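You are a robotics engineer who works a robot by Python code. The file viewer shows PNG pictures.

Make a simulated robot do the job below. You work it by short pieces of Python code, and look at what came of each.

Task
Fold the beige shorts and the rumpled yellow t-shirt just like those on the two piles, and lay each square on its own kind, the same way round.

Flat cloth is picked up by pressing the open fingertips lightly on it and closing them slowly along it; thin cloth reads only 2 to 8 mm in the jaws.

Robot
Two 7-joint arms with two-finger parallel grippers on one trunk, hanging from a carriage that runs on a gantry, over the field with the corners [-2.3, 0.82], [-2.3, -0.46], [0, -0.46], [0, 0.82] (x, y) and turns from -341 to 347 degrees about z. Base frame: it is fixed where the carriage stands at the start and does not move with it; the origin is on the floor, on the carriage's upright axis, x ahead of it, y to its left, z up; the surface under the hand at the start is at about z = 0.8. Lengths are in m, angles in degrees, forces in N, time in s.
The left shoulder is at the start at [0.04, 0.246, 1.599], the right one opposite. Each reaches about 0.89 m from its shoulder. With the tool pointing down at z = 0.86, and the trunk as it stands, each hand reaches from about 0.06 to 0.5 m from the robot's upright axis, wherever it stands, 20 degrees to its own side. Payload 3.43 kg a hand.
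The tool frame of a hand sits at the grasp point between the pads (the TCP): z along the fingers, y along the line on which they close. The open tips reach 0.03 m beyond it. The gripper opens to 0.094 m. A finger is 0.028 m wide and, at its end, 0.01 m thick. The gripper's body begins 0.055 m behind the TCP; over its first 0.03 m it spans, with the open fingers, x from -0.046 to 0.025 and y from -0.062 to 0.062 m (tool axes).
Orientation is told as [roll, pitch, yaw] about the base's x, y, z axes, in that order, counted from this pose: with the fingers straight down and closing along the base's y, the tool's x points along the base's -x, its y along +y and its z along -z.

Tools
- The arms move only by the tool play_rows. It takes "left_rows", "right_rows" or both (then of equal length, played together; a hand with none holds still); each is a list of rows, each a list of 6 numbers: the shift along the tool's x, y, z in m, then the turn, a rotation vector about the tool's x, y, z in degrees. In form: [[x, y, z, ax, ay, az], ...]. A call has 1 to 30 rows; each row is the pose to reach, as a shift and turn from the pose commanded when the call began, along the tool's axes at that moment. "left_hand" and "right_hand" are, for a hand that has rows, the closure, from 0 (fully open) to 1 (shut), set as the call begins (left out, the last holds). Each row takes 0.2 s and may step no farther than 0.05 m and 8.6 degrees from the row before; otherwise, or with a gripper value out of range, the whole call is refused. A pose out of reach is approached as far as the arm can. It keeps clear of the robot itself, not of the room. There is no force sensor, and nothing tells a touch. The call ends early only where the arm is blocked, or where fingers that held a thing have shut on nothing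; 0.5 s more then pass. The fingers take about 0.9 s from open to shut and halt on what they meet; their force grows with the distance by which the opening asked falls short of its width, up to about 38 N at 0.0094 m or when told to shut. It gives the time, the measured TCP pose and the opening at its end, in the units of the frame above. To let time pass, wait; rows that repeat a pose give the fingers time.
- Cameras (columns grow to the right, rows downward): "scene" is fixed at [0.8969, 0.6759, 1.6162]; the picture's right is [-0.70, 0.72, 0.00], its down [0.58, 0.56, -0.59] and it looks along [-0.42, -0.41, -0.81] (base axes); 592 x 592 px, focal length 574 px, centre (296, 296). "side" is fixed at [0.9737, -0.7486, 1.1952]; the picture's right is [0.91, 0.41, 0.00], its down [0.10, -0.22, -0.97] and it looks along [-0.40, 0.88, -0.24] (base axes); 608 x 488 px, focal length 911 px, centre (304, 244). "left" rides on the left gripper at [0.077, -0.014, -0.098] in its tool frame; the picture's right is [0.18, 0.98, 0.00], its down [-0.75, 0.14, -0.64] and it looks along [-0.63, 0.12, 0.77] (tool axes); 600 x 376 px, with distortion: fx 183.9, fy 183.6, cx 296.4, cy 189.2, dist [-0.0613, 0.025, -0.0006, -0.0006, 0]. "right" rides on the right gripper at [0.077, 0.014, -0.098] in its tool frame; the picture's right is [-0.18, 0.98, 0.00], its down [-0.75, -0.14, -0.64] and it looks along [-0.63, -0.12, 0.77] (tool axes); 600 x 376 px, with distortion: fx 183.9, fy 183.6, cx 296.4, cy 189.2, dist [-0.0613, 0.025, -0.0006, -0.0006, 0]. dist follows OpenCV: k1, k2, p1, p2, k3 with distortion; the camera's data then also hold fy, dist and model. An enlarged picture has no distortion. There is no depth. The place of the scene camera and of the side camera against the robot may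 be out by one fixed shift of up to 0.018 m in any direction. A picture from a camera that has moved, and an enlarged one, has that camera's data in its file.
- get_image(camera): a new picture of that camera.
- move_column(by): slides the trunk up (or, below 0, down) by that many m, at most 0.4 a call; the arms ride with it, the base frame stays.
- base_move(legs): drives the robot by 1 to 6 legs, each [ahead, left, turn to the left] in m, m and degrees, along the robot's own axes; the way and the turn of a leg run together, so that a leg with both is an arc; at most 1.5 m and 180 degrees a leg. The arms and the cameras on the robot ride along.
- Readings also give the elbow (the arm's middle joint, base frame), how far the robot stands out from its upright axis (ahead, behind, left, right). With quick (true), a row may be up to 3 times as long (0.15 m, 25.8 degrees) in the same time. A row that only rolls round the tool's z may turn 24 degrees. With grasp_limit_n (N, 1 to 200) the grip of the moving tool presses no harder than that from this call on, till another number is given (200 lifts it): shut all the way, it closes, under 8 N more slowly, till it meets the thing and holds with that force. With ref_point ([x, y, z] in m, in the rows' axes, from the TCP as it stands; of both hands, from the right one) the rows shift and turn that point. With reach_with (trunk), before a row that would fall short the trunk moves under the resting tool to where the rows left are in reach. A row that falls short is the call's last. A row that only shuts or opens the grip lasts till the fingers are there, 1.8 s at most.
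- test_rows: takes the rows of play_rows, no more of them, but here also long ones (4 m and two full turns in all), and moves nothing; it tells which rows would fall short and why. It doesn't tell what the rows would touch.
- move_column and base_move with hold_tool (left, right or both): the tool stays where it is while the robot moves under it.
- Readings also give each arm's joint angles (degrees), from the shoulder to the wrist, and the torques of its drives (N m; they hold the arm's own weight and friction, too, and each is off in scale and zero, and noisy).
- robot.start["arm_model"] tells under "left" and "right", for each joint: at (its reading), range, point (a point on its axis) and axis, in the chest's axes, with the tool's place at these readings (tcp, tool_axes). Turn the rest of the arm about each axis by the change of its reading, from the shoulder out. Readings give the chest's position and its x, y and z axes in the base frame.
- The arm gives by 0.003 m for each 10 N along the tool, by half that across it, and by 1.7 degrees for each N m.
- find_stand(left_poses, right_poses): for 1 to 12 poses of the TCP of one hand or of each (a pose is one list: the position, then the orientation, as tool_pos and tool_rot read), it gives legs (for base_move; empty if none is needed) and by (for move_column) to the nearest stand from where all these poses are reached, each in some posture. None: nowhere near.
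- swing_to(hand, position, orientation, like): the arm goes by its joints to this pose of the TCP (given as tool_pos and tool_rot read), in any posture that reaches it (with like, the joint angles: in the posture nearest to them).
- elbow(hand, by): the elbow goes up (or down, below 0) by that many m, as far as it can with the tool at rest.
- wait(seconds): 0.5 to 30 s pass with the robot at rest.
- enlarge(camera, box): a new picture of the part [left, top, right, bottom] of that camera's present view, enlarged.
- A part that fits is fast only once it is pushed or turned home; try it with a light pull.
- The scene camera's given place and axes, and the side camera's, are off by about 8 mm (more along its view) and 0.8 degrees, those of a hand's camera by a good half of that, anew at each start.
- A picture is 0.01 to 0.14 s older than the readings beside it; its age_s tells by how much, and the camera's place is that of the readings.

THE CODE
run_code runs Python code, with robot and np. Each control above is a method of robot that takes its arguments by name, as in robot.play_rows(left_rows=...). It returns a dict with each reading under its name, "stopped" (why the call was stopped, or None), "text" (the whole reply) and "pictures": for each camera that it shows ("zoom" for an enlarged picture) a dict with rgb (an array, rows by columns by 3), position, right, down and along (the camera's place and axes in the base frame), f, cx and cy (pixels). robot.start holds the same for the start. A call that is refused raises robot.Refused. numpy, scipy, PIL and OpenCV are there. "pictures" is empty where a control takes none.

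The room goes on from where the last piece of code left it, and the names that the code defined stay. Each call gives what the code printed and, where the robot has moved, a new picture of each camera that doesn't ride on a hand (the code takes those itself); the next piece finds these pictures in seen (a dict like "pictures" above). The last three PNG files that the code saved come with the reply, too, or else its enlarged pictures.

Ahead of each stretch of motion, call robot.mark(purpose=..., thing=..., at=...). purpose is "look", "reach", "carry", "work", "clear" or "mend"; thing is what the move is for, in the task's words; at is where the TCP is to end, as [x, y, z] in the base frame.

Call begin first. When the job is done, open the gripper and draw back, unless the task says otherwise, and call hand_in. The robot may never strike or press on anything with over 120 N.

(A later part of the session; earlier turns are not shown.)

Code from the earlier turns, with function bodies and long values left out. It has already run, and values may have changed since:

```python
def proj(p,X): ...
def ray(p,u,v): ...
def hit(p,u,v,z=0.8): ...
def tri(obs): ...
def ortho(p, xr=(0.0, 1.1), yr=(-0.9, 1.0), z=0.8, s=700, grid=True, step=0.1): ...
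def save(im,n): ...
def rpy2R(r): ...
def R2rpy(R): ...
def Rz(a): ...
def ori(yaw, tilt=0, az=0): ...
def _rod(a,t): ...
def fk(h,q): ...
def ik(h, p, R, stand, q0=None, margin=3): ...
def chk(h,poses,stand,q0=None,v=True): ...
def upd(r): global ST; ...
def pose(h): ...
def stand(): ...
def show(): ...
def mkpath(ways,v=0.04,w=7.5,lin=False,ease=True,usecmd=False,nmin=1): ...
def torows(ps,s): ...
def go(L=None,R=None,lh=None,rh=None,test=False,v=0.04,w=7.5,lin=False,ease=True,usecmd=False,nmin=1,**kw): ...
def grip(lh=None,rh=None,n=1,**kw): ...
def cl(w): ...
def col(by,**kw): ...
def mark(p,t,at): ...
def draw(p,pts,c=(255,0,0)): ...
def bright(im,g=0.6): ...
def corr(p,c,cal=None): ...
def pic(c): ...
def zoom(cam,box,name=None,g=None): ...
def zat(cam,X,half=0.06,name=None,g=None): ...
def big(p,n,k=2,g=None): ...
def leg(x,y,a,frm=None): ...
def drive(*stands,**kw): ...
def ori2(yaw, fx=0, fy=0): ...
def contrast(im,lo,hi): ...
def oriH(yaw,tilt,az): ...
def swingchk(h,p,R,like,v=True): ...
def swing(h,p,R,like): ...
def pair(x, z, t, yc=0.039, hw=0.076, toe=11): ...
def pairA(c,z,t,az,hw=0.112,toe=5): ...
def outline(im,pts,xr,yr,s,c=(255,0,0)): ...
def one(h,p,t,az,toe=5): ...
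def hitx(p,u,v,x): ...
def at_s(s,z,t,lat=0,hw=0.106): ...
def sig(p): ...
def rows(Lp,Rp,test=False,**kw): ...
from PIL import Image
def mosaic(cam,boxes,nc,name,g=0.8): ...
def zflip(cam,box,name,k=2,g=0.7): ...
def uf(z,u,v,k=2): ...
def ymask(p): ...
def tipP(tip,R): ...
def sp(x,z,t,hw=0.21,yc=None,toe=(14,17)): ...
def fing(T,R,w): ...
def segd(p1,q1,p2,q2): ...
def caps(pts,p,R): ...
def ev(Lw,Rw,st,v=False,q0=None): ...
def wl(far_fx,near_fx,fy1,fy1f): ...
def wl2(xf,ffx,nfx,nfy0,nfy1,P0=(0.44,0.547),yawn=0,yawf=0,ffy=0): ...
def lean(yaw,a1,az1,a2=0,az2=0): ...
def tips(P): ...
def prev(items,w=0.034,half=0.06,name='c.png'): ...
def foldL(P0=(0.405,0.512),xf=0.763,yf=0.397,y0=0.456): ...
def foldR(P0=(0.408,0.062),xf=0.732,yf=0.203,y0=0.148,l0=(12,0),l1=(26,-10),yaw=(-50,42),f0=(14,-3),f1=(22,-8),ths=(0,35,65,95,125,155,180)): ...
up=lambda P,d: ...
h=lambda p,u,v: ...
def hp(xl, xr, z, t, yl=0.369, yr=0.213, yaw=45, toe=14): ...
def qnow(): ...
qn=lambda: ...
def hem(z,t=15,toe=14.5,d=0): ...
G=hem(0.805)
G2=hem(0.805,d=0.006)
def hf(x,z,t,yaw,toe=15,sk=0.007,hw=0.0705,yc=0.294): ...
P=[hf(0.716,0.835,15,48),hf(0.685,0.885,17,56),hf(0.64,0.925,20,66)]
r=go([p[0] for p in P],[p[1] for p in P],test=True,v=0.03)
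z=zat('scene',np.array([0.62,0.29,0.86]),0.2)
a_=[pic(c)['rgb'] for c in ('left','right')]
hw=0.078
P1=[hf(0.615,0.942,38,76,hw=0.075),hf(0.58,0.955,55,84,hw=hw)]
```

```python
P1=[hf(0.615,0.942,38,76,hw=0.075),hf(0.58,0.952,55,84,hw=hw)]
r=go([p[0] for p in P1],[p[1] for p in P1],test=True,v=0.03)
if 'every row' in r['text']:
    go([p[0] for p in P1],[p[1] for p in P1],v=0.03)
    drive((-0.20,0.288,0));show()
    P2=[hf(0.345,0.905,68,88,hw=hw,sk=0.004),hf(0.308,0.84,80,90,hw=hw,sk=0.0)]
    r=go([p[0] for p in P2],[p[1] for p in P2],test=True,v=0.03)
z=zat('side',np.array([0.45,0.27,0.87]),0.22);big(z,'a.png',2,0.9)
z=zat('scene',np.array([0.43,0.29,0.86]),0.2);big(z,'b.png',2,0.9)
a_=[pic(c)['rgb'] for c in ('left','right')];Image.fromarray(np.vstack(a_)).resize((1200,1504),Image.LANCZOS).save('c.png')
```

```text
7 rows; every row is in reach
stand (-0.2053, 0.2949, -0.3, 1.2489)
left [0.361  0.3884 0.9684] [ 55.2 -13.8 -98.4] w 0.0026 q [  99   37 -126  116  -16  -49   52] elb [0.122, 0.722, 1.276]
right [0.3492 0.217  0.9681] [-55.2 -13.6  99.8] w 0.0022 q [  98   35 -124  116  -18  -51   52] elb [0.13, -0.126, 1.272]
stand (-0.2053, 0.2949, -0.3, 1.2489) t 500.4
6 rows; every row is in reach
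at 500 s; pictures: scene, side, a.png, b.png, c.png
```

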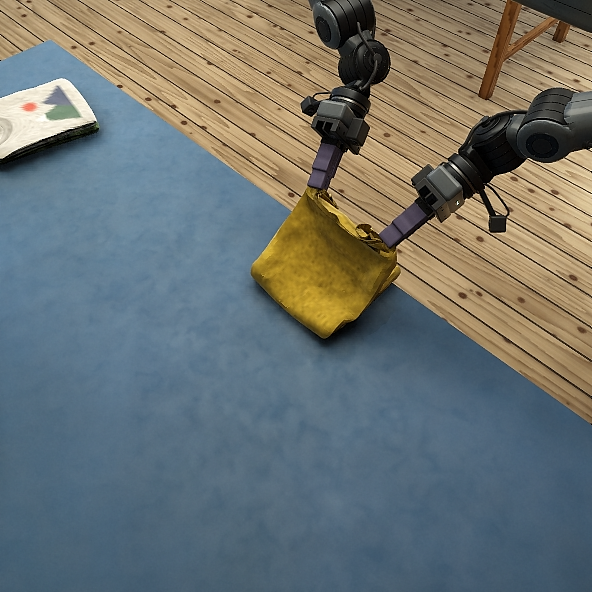

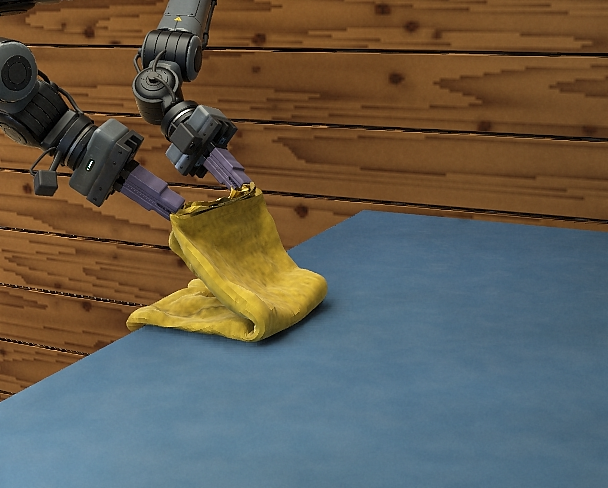

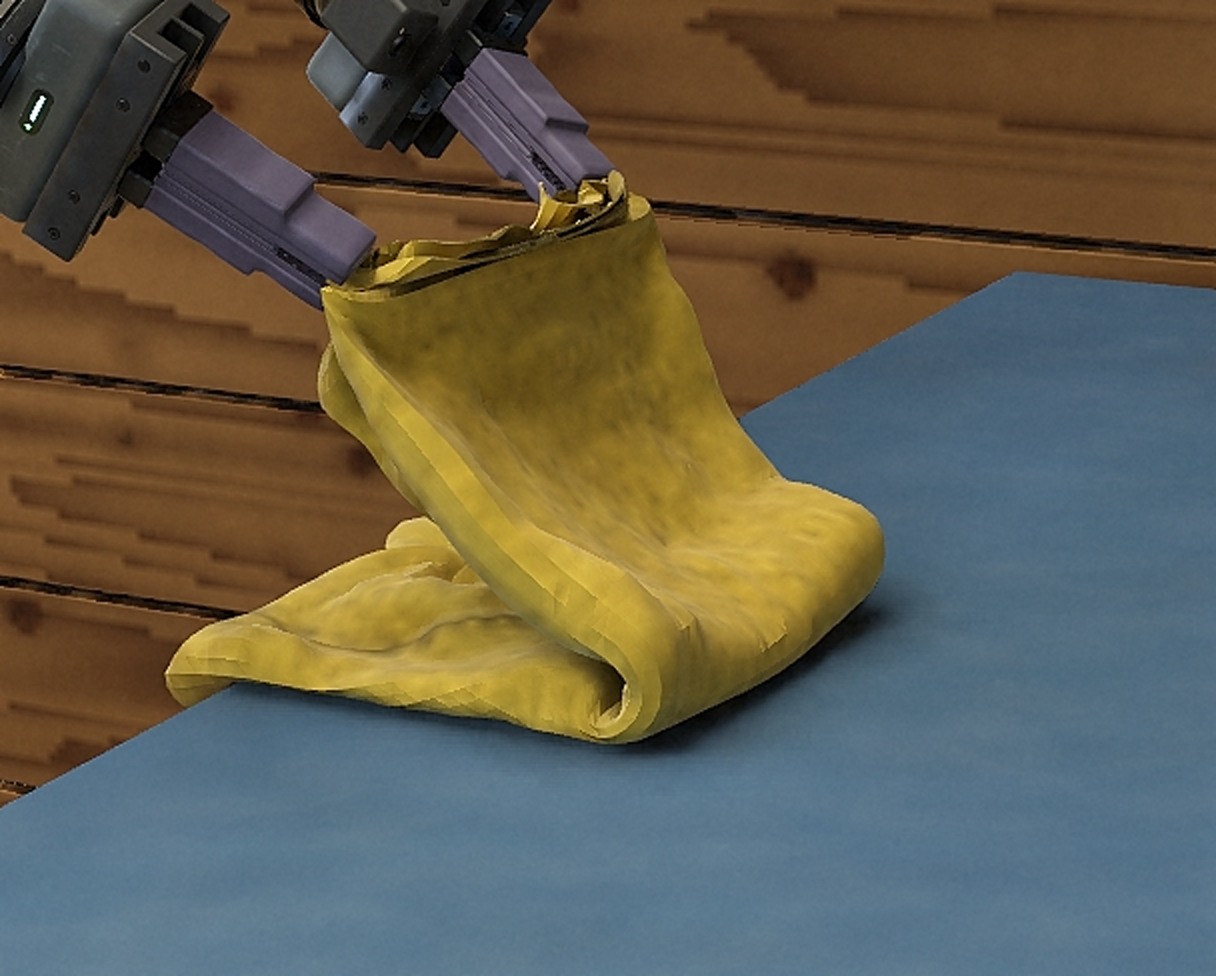

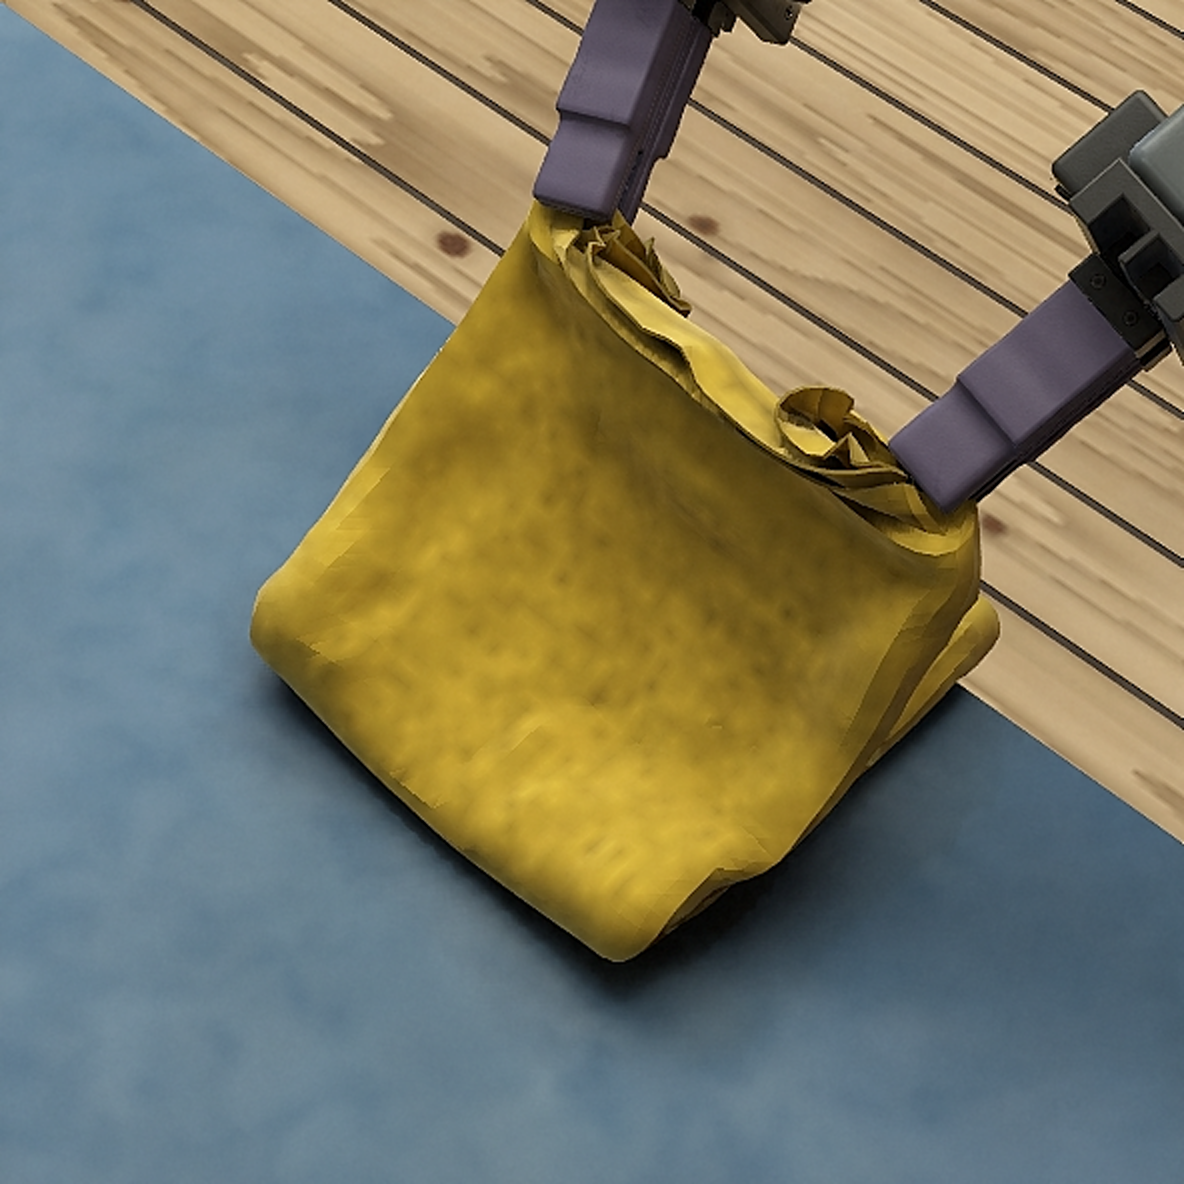

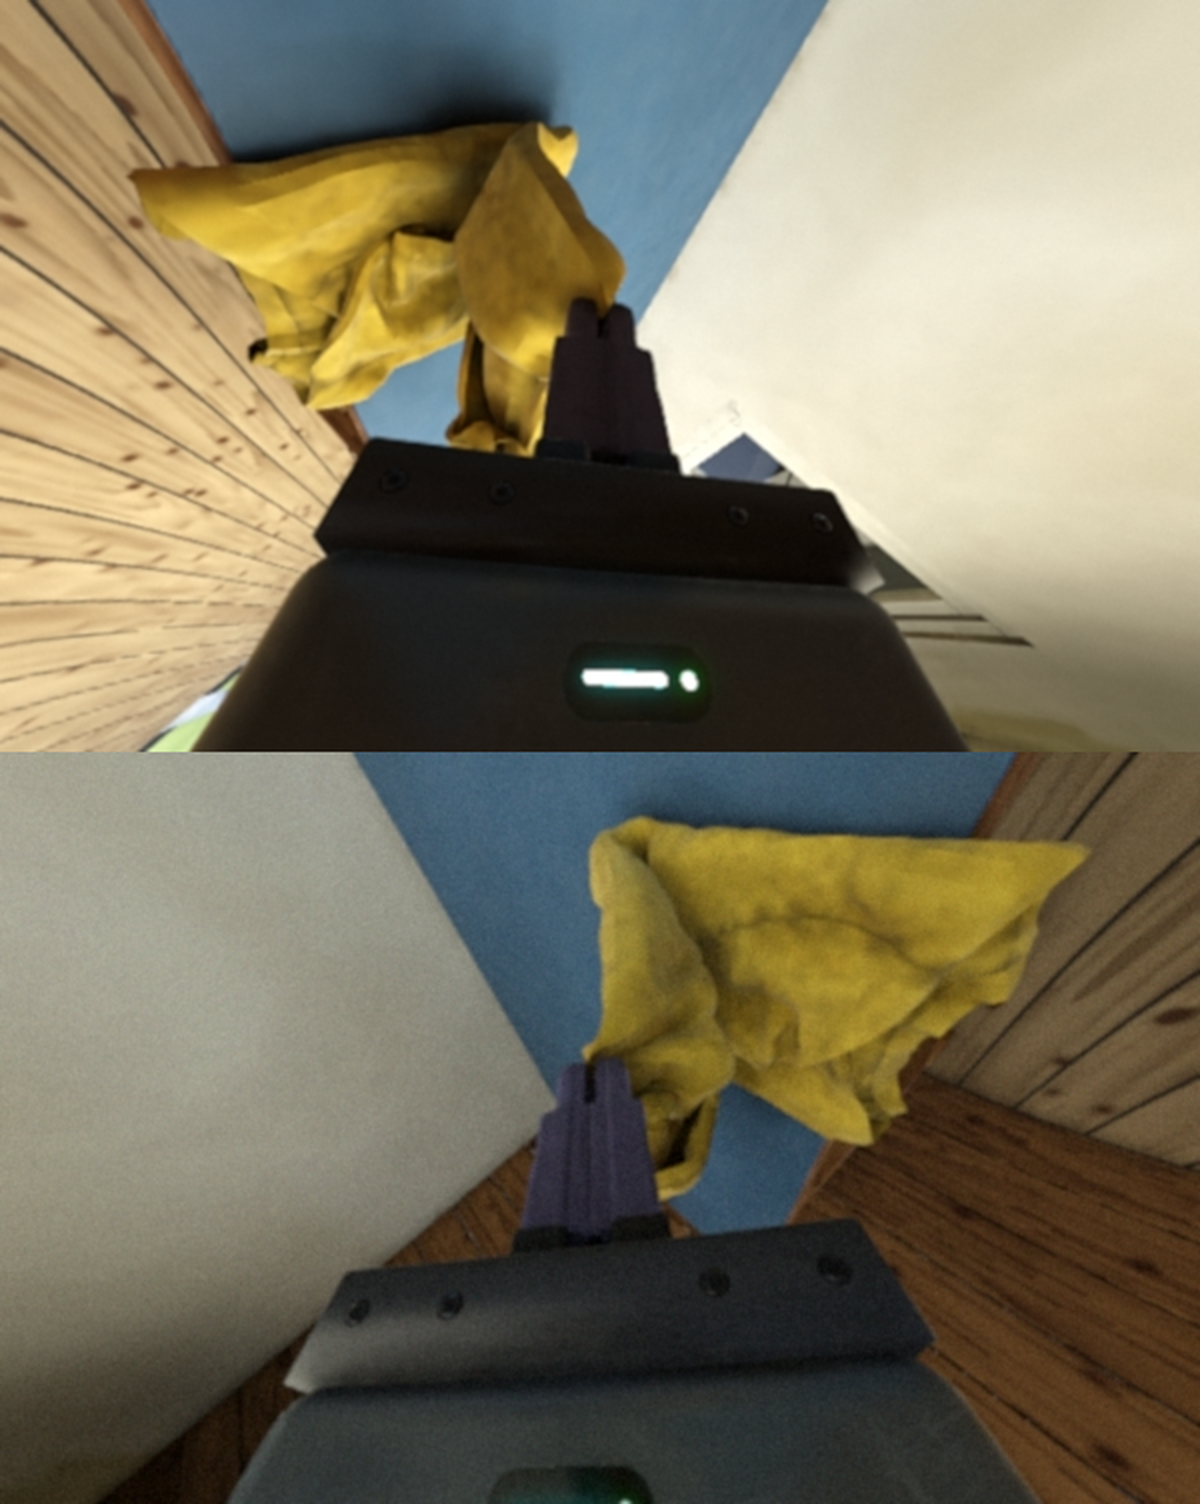

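```python
pl,pr=pic('left'),pic('right');zs=zat('side',np.array([0.45,0.27,0.87]),0.22);zc=zat('scene',np.array([0.43,0.29,0.86]),0.2)
print('L corner',tri([(pl,133/2,175/2),(pr,903/2,(1113-752)/2)]),hit(pl,133/2,175/2,0.79))
print('R corner',tri([(pr,1088/2,(850-752)/2),(zs,172/2,698/2)]))
print('R neck pt',tri([(pl,252/2,352/2),(pr,1003/2,(1000-752)/2)]))
P2=[hf(0.342,0.905,68,88,hw=hw,sk=0.004,yc=0.296),hf(0.303,0.84,80,90,hw=hw,sk=0.0,yc=0.294)]
go([p[0] for p in P2],[p[1] for p in P2],v=0.025);show()
z=zat('side',np.array([0.42,0.27,0.83]),0.2);big(z,'a.png',2,0.9)
z=zat('scene',np.array([0.41,0.29,0.83]),0.2);save(ortho(z,(0.24,0.58),(0.14,0.44),0.82,3000,True,0.05),'b.png')
a_=[pic(c)['rgb'] for c in ('left','right')];Image.fromarray(np.vstack(a_)).resize((1200,1504),Image.LANCZOS).save('c.png')
```

```text
L corner (array([0.2989, 0.3665, 0.7806]), [array([-2.3,  0.1]), array([-0.9, -0.4])]) [0.2994 0.3718 0.79  ]
R corner (array([0.3003, 0.2079, 0.7905]), [array([ 4.4, -2.3]), array([ 1.7, -0.8])])
R neck pt (array([0.2929, 0.2642, 0.7883]), [array([-0.8,  0.3]), array([-1.3, -0.3])])
left [0.2745 0.3803 0.8456] [  80.4   -2.7 -104.8] w 0.0026 q [  57   27 -134   99   84  -44  -41] elb [0.086, 0.672, 1.06]
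right [0.2749 0.2078 0.8458] [-80.3  -2.4 104.7] w 0.0022 q [  56   26 -134   99   83  -44  -41] elb [0.086, -0.085, 1.058]
stand (-0.2057, 0.2949, -0.3, 1.2488) t 502.5
at 503 s; pictures: scene, side, a.png, b.png, c.png
```

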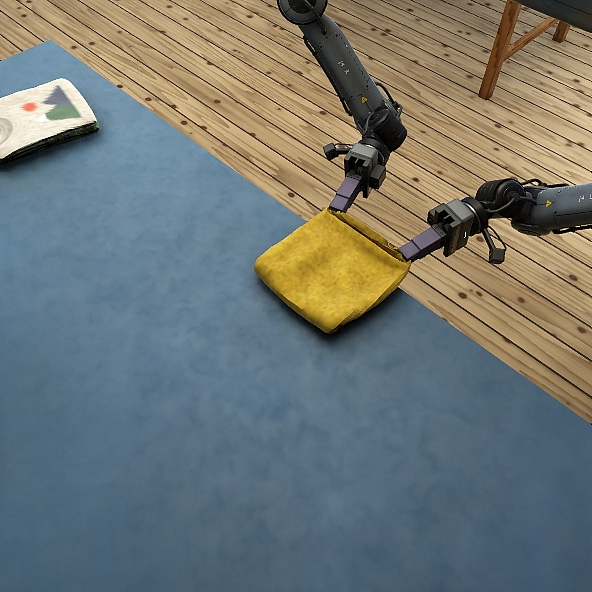

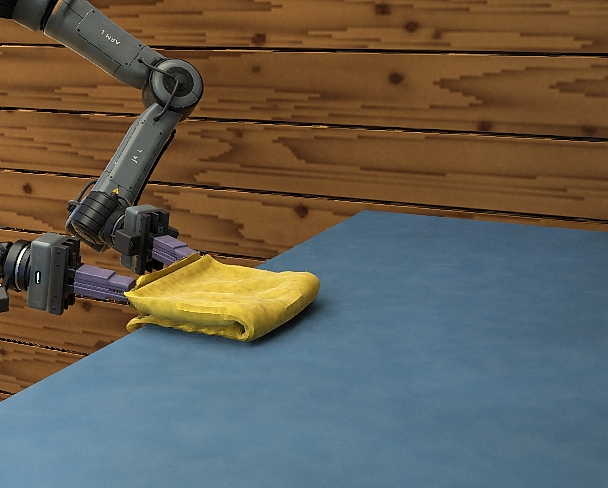

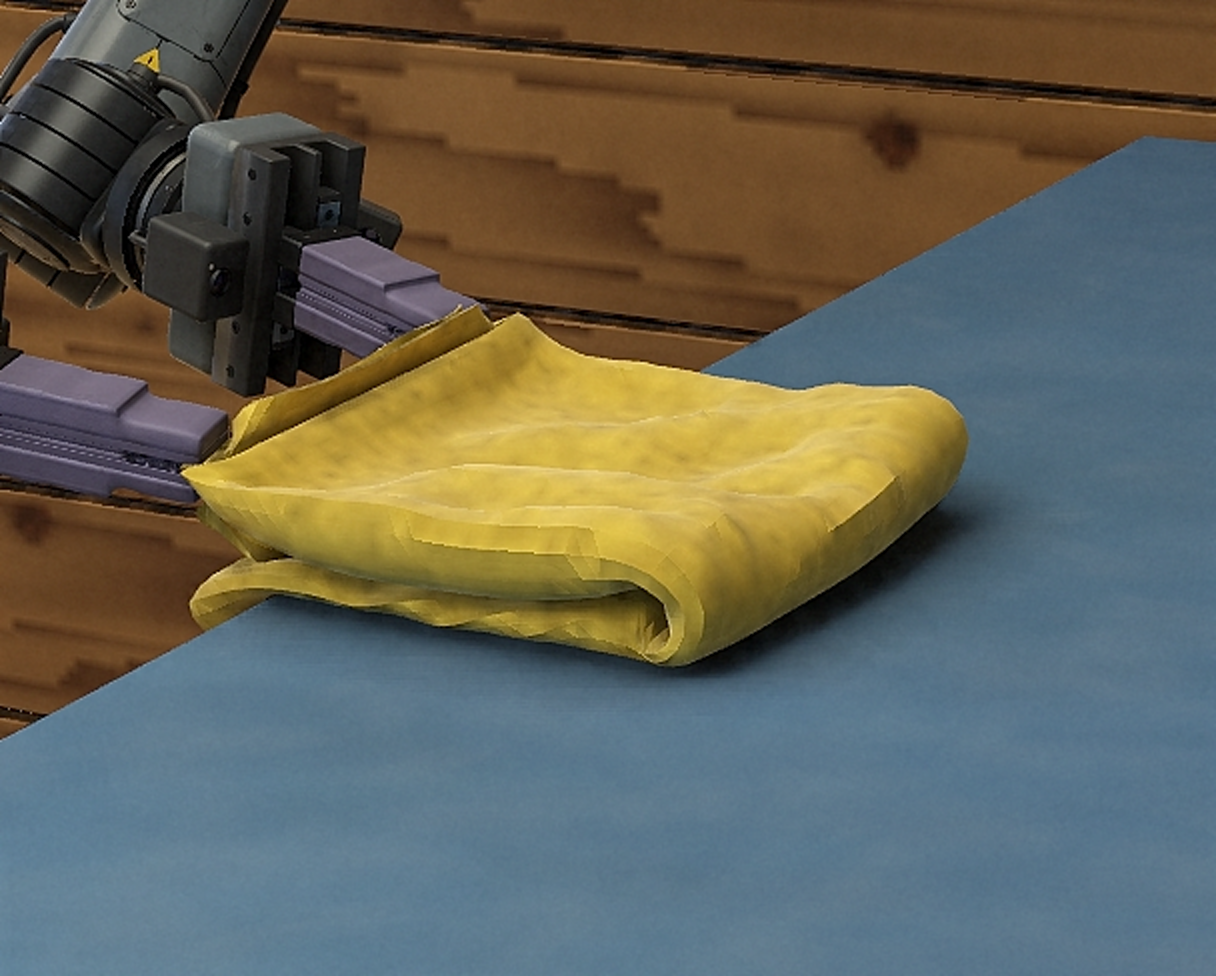

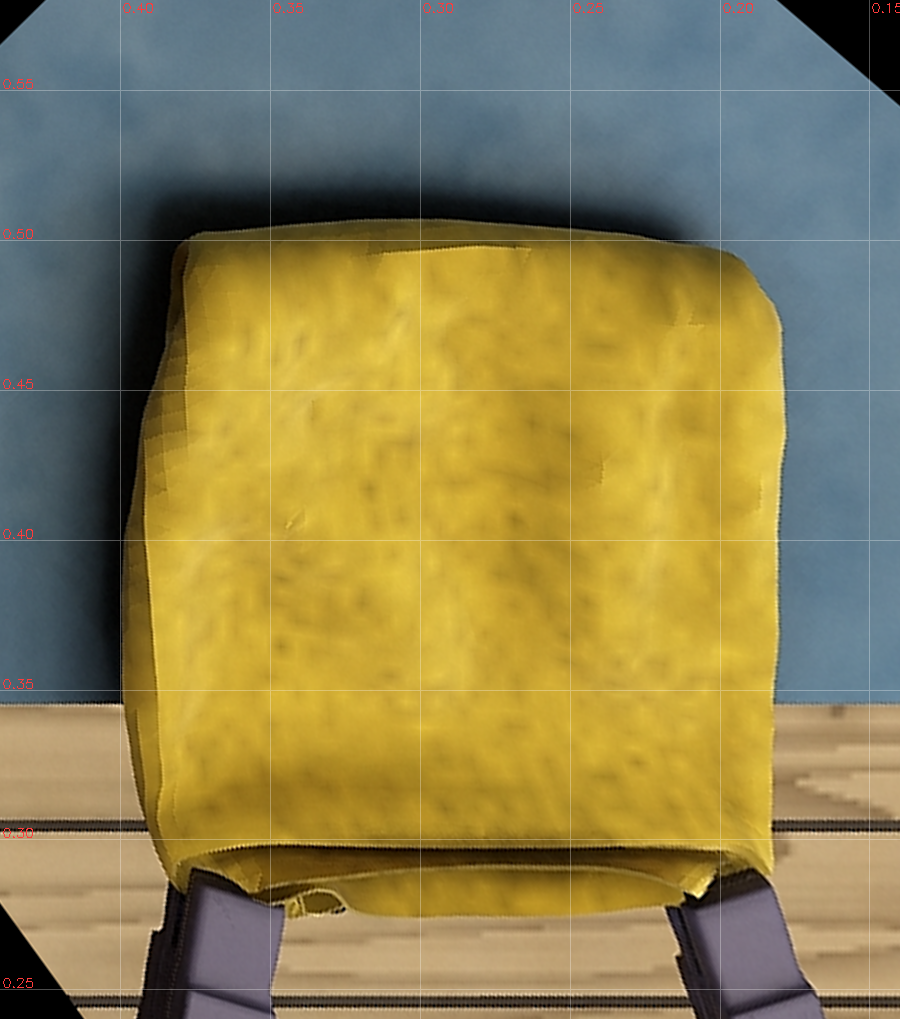

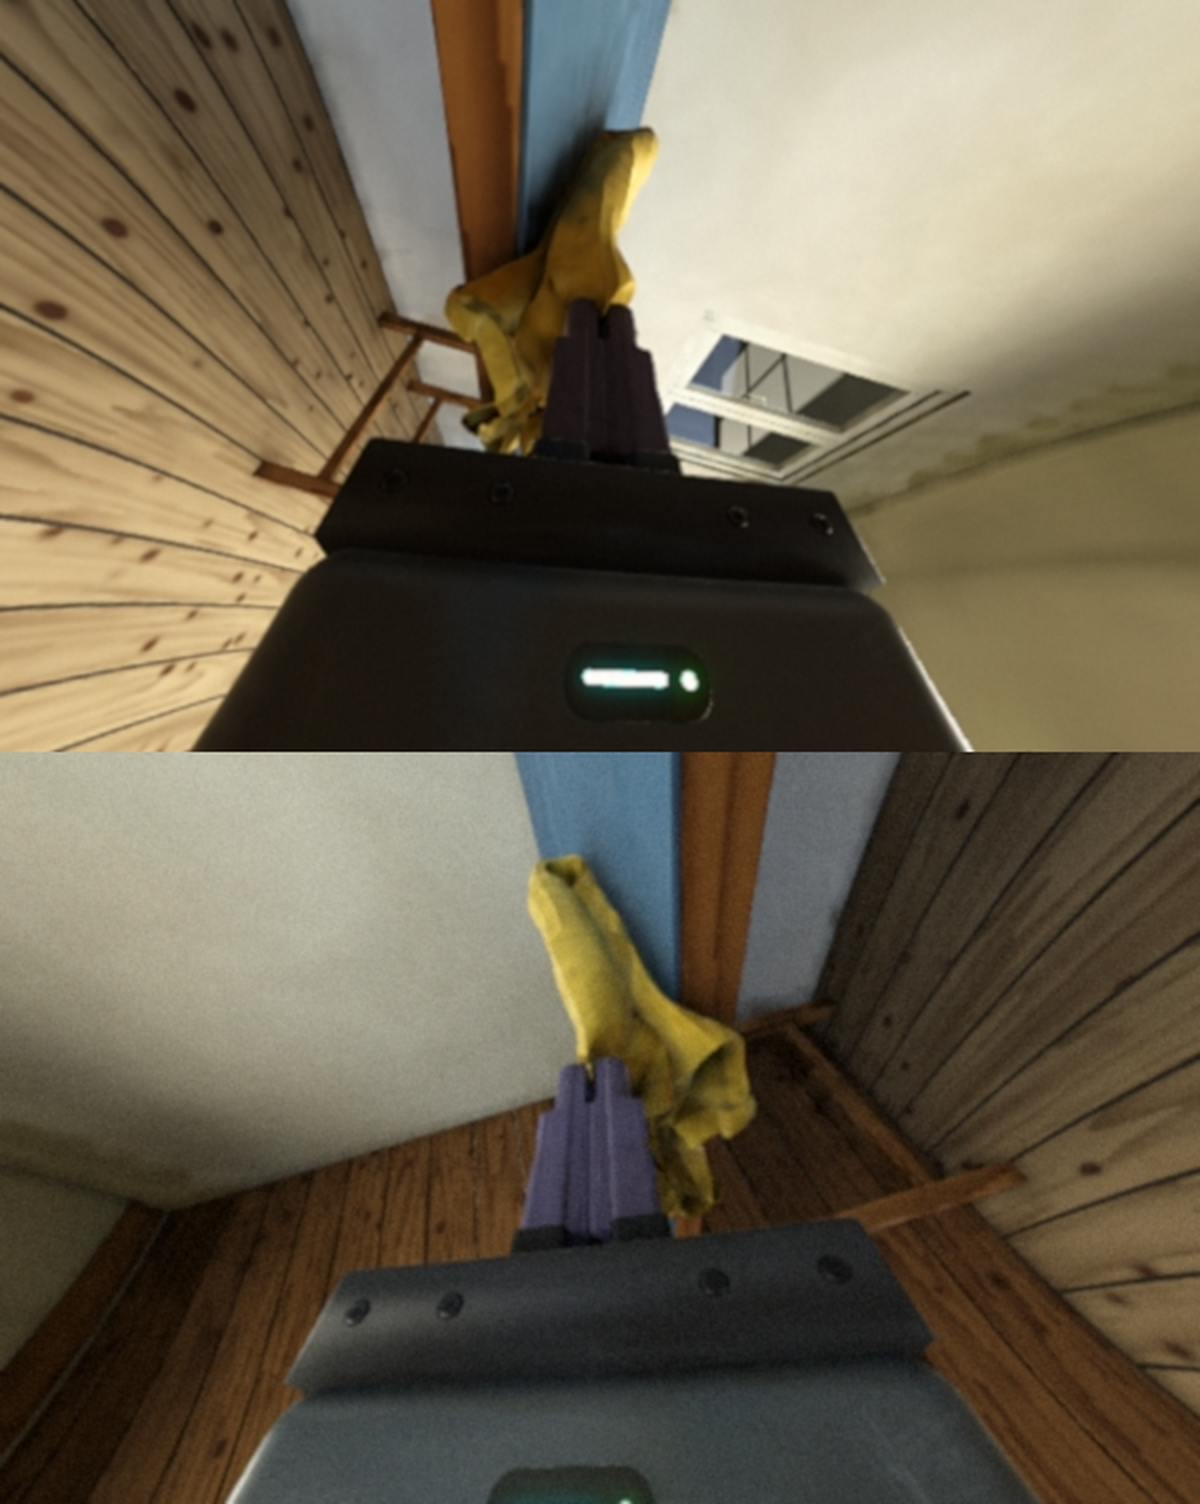

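```python
A=hf(0.301,0.829,83,90,hw=hw,sk=0,yc=0.294);B=hf(0.272,0.824,85,90,hw=hw,sk=0,yc=0.294)
def eg(x,z,t=88,yl=0.365,yr=0.219,toe=12): return hp(x,x,z,t,yl=yl,yr=yr,yaw=90,toe=toe)
C=eg(0.268,0.80)
r=go([A[0],B[0],C[0],eg(0.327,0.80)[0]],[A[1],B[1],C[1],eg(0.327,0.80)[1]],test=True,v=0.02)
if 'every row' in r['text']:
    go([A[0]],[A[1]],v=0.02)
    mark('reach','yellow t-shirt, folded, at neck and hem',eg(0.327,0.80)[0][0])
    go([A[0],B[0]],[A[1],B[1]],lh=cl(0.018),rh=cl(0.018),v=0.01)
    go([C[0]],[C[1]],lh=cl(0.078),rh=cl(0.078),v=0.012)
show()
z=zat('side',np.array([0.38,0.27,0.82]),0.16);big(z,'a.png',2,0.9)
z=zat('scene',np.array([0.41,0.29,0.83]),0.2);save(ortho(z,(0.24,0.58),(0.14,0.44),0.82,3000,True,0.05),'b.png')
G=eg(0.327,0.80);prev([('left',G[0]),('right',G[1])],0.078,0.11,'c.png')
```

```text
8 rows; every row is in reach
left [0.2379 0.3707 0.8015] [  88.1   -0.4 -101.7] w 0.0784 q [  31   26 -111   87   83  -23  -52] elb [-0.009, 0.659, 0.971]
right [0.2385 0.212  0.8011] [-88.1  -0.4 102.3] w 0.0781 q [  31   26 -111   87   82  -22  -52] elb [-0.01, -0.078, 0.972]
stand (-0.2057, 0.2949, -0.3, 1.2491) t 507.6
at 508 s; pictures: scene, side, a.png, b.png, c.png
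```

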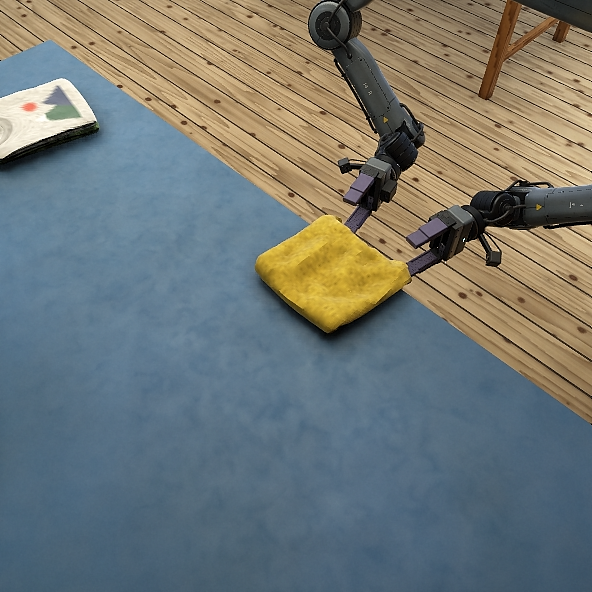

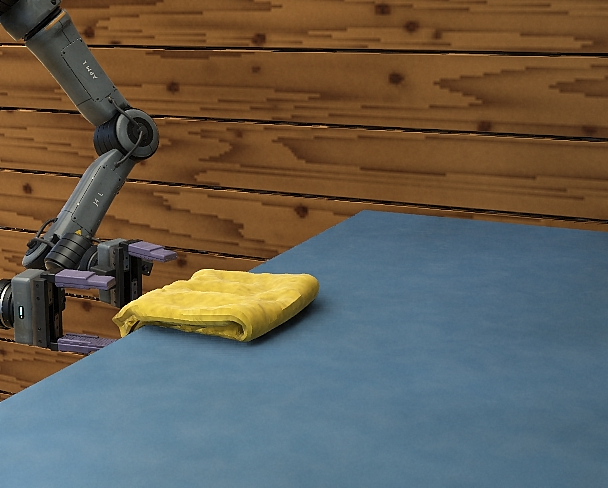

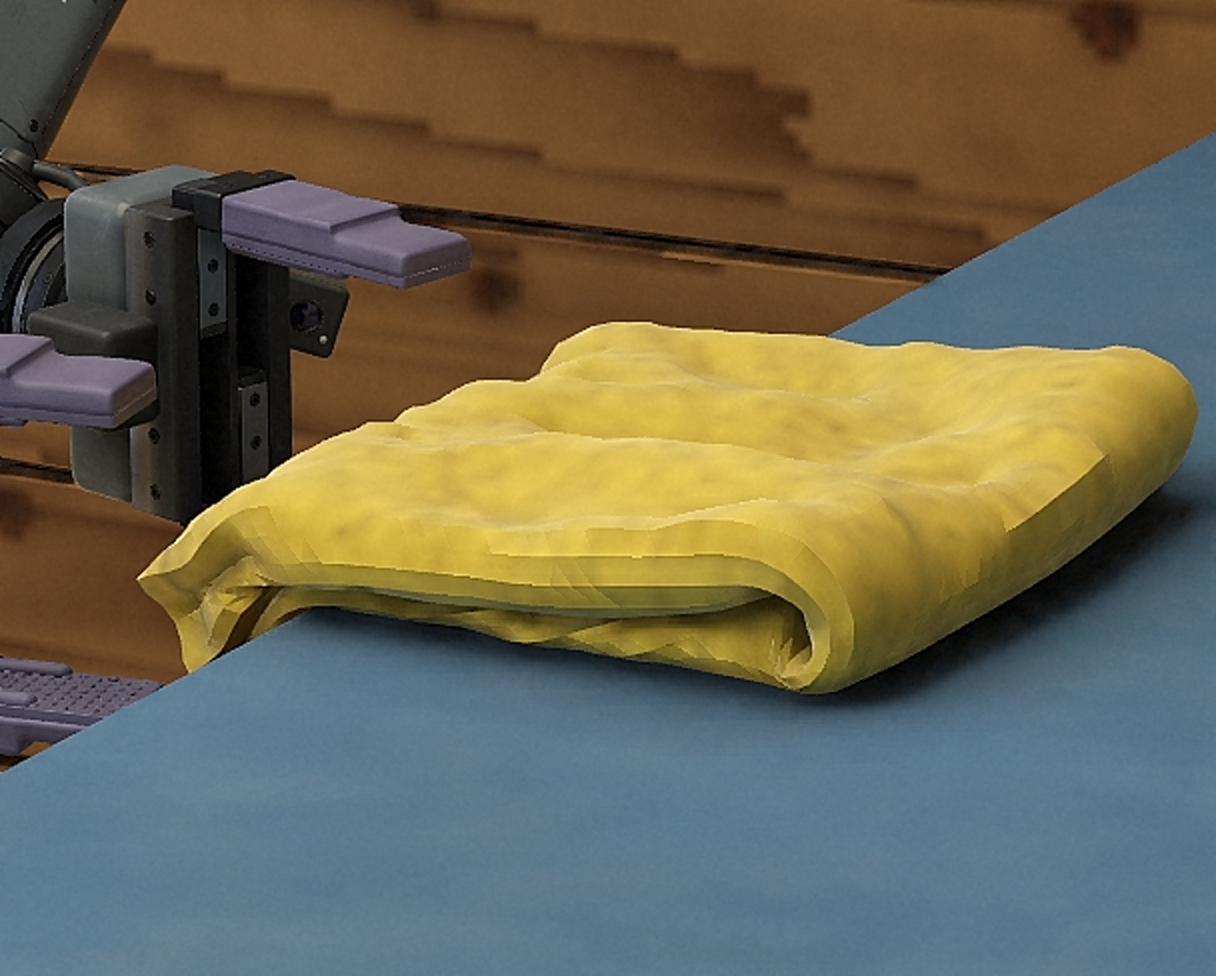

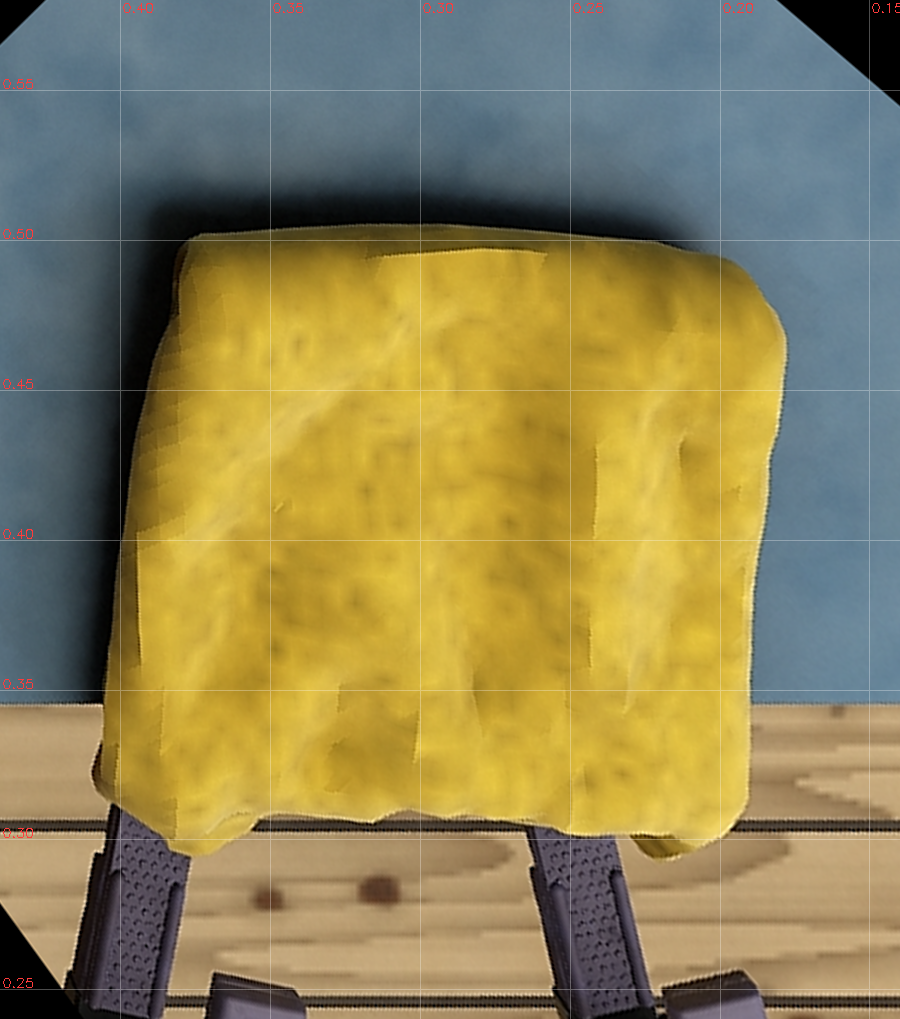

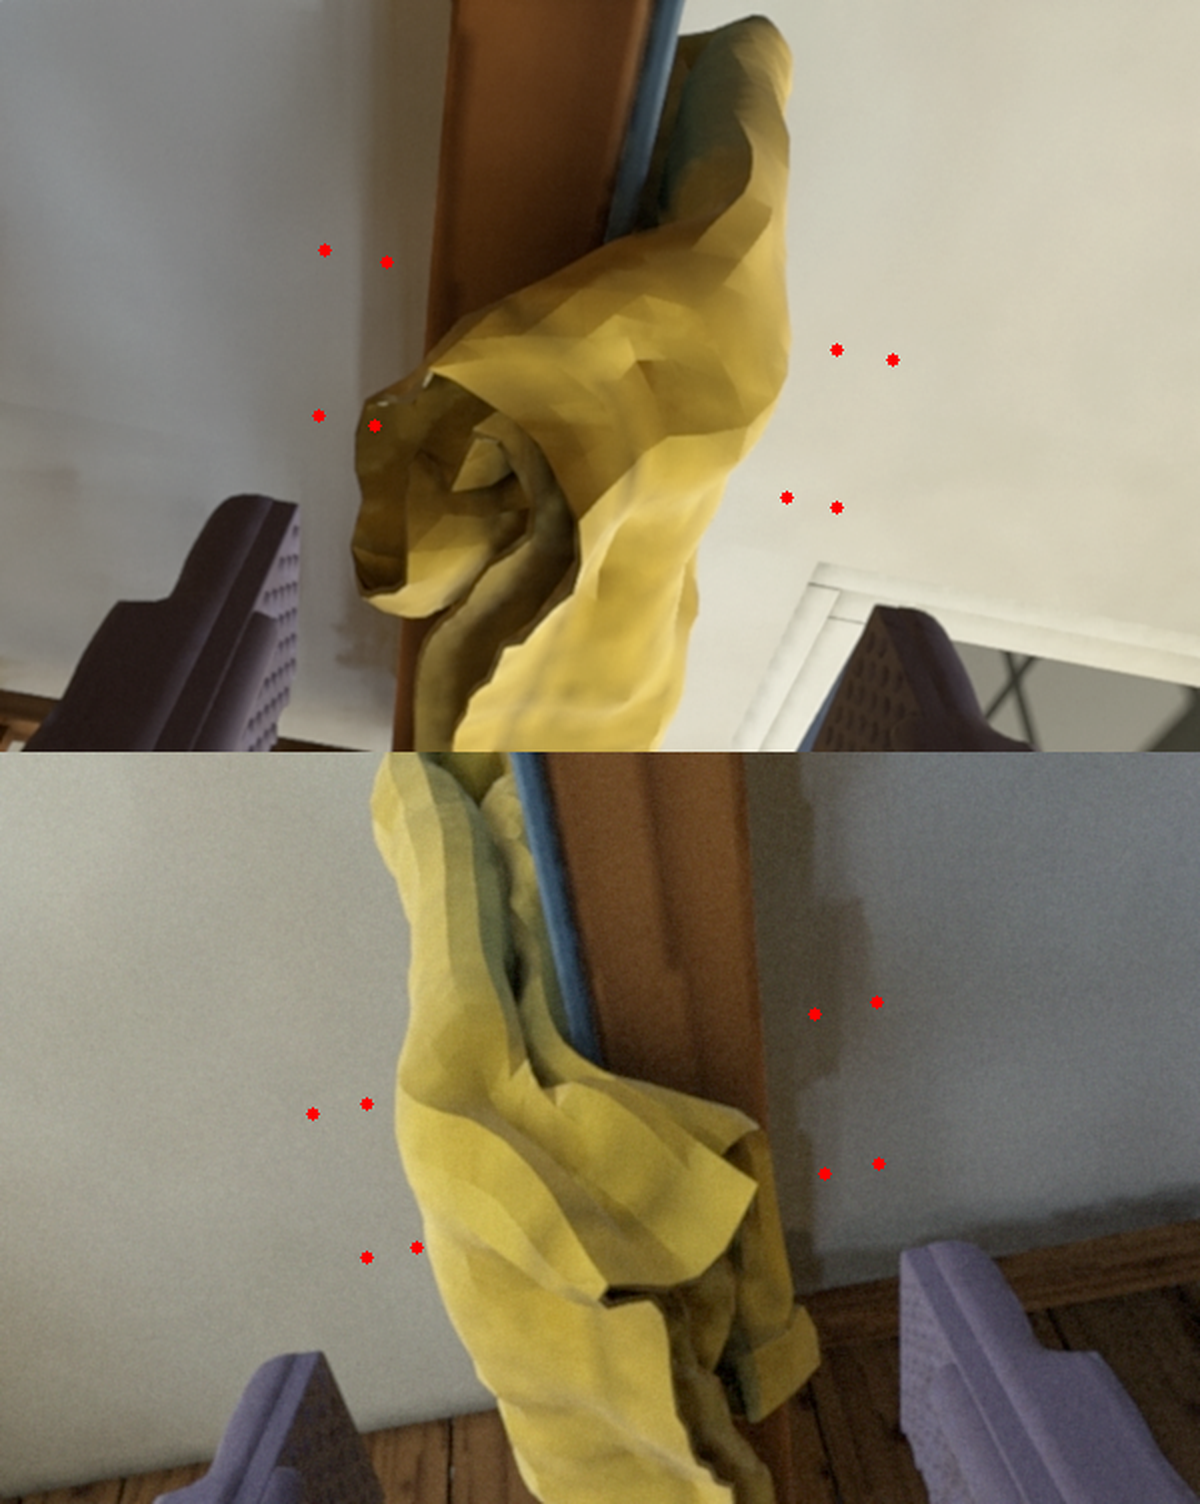

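```python
def hy(p,u,v,y):
    d=ray(p,u,v);o=np.array(p['position']);d=d[1] if isinstance(d,tuple) else d
    return np.round(o+d*(y-o[1])/d[1],3)
zl=zat('left',tips(G[0]),0.11);zr=zat('right',tips(G[1]),0.11)
for n,(u,v,y) in dict(sh=(365,405,0.372),neck=(353,550,0.35),neck2=(430,615,0.345),hem=(430,372,0.39),edge=(607,243,0.385),edgelow=(428,345,0.385)).items(): print('L',n,hy(zl,u/2,v/2,y))
for n,(u,v,y) in dict(sh=(757,1128,0.208),flap=(757,1185,0.205),neck=(820,1365,0.262),hem=(605,1290,0.205),edge=(603,1065,0.20),edgelow=(765,1110,0.21)).items(): print('R',n,hy(zr,u/2,(v-752)/2,y))
a_=[pic(c)['rgb'] for c in ('left','right')];Image.fromarray((255*(np.vstack(a_)/255.)**0.8).astype(np.uint8)).resize((1200,1504),Image.LANCZOS).save('c.png')
for t in (100,108,115):
    P=[eg(0.29,0.785,t),eg(0.315,0.792,t),eg(0.322,0.802,t),eg(0.322,0.83,95)]
    r=go([p[0] for p in P],[p[1] for p in P],test=True,v=0.02)
```

```text
L sh [0.298 0.372 0.763]
L neck [0.29  0.35  0.764]
L neck2 [0.284 0.345 0.778]
L hem [0.281 0.39  0.775]
L edge [0.338 0.385 0.796]
L edgelow [0.296 0.385 0.772]
R sh [0.304 0.208 0.775]
R flap [0.286 0.205 0.778]
R neck [0.304 0.262 0.766]
R hem [0.27  0.205 0.801]
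R edge [0.318 0.2   0.797]
R edgelow [0.312 0.21  0.772]
7 rows; every row is in reach
8 rows; every row is in reach
10 rows; every row is in reach
at 508 s; pictures: scene, side, c.png
```

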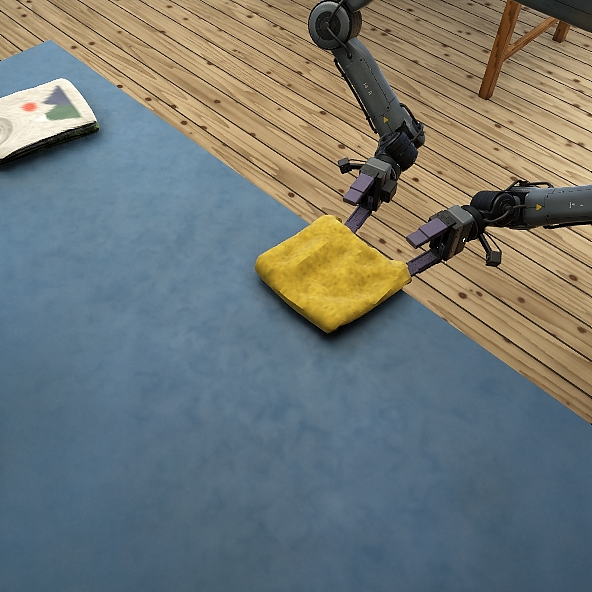

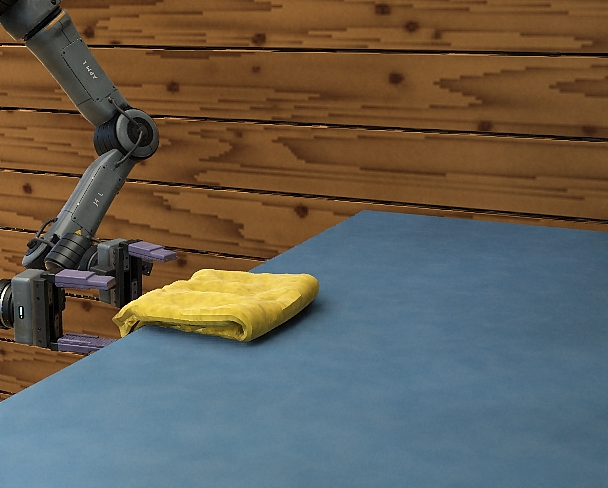

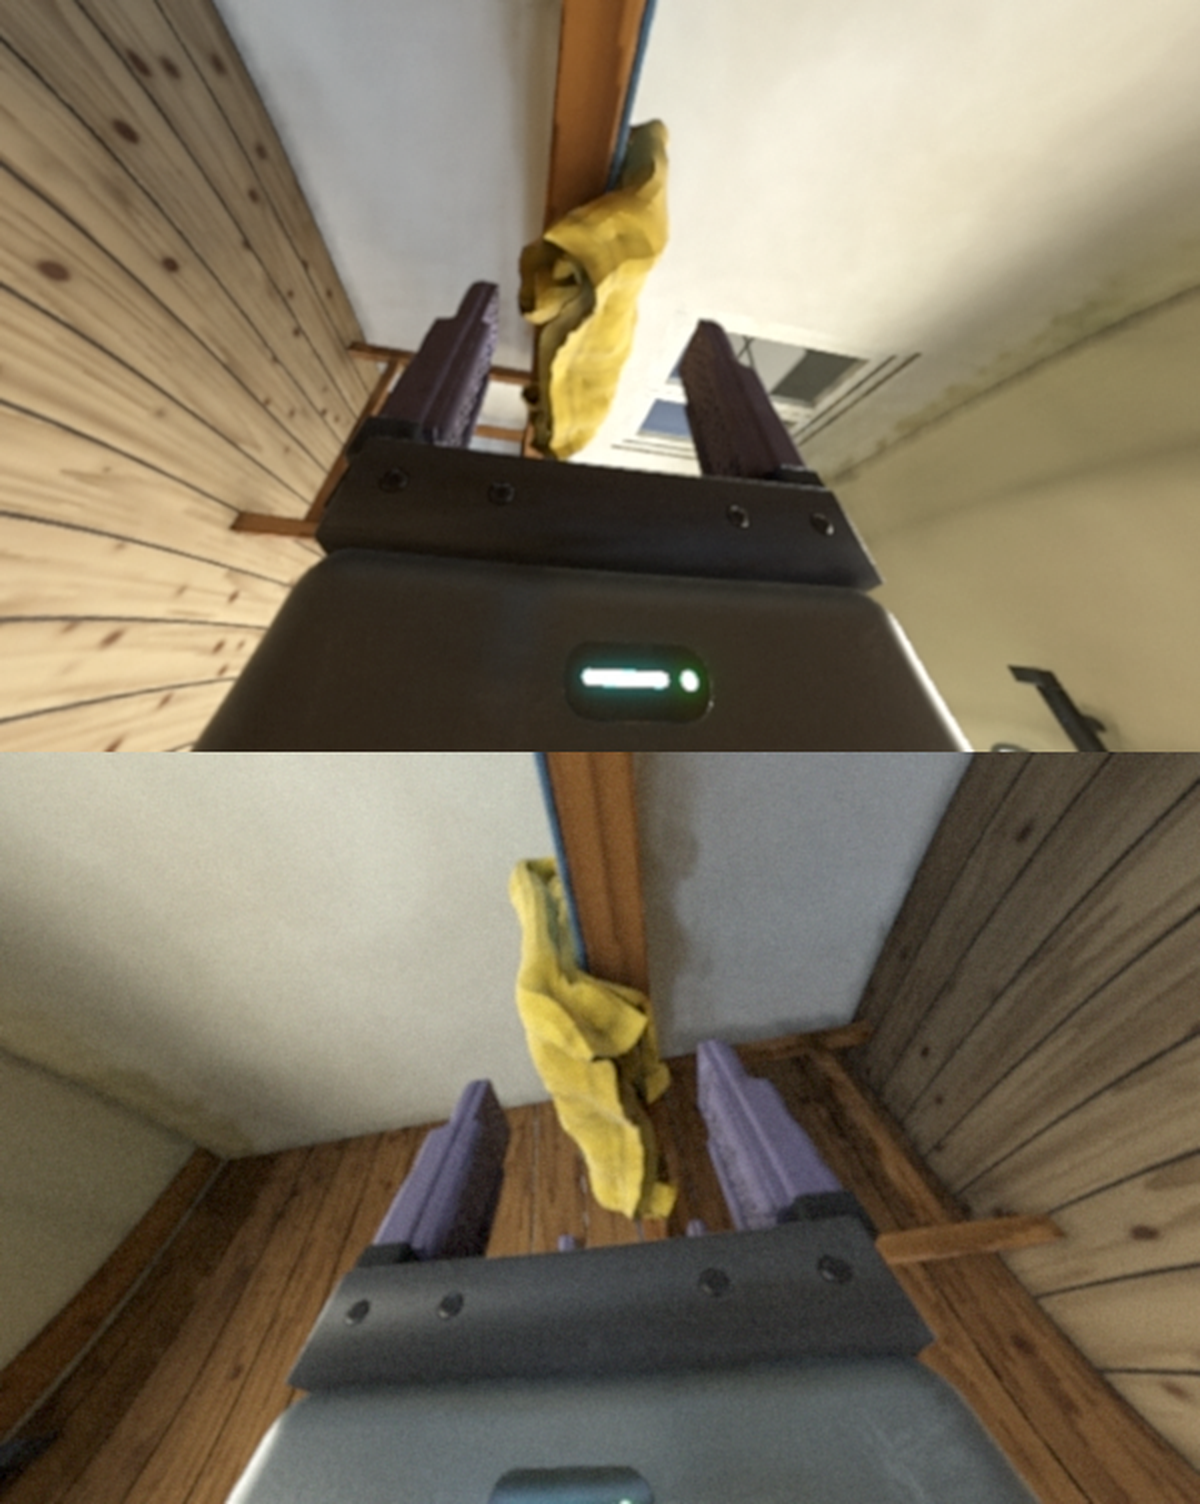

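```python
P=[eg(0.274,0.784,102),eg(0.306,0.786,110),eg(0.313,0.803,105),eg(0.323,0.820,93)]
for p in P:
    T=tips(p[0]);print(np.round(T,3),'max x of lower finger',np.round(max(X[0] for X in fing(T,p[0][1],0.078)),4))
r=go([p[0] for p in P],[p[1] for p in P],test=True,v=0.015,w=6)
if 'every row' in r['text']:
    go([p[0] for p in P],[p[1] for p in P],v=0.015,w=6)
show()
z=zat('side',np.array([0.36,0.27,0.82]),0.14);big(z,'a.png',2,0.9)
z=zat('scene',np.array([0.41,0.29,0.83]),0.2);save(ortho(z,(0.24,0.58),(0.14,0.44),0.82,3000,True,0.05),'b.png')
prev([('left',pose('left')),('right',pose('right'))],0.078,0.11,'c.png')
```

```text
[0.274 0.365 0.784] max x of lower finger 0.287
[0.306 0.365 0.786] max x of lower finger 0.3255
[0.313 0.365 0.803] max x of lower finger 0.3285
[0.323 0.365 0.82 ] max x of lower finger 0.3285
9 rows; every row is in reach
left [0.2932 0.372  0.8184] [  93.3    0.8 -102.2] w 0.0784 q [ 19  26 -83  84  64  -6 -56] elb [-0.055, 0.657, 0.949]
right [0.2935 0.213  0.8181] [-93.    0.9 101.9] w 0.0781 q [ 19  25 -83  84  64  -6 -56] elb [-0.055, -0.071, 0.949]
stand (-0.2057, 0.2949, -0.3, 1.249) t 509.8
at 511 s; pictures: scene, side, a.png, b.png, c.png
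```

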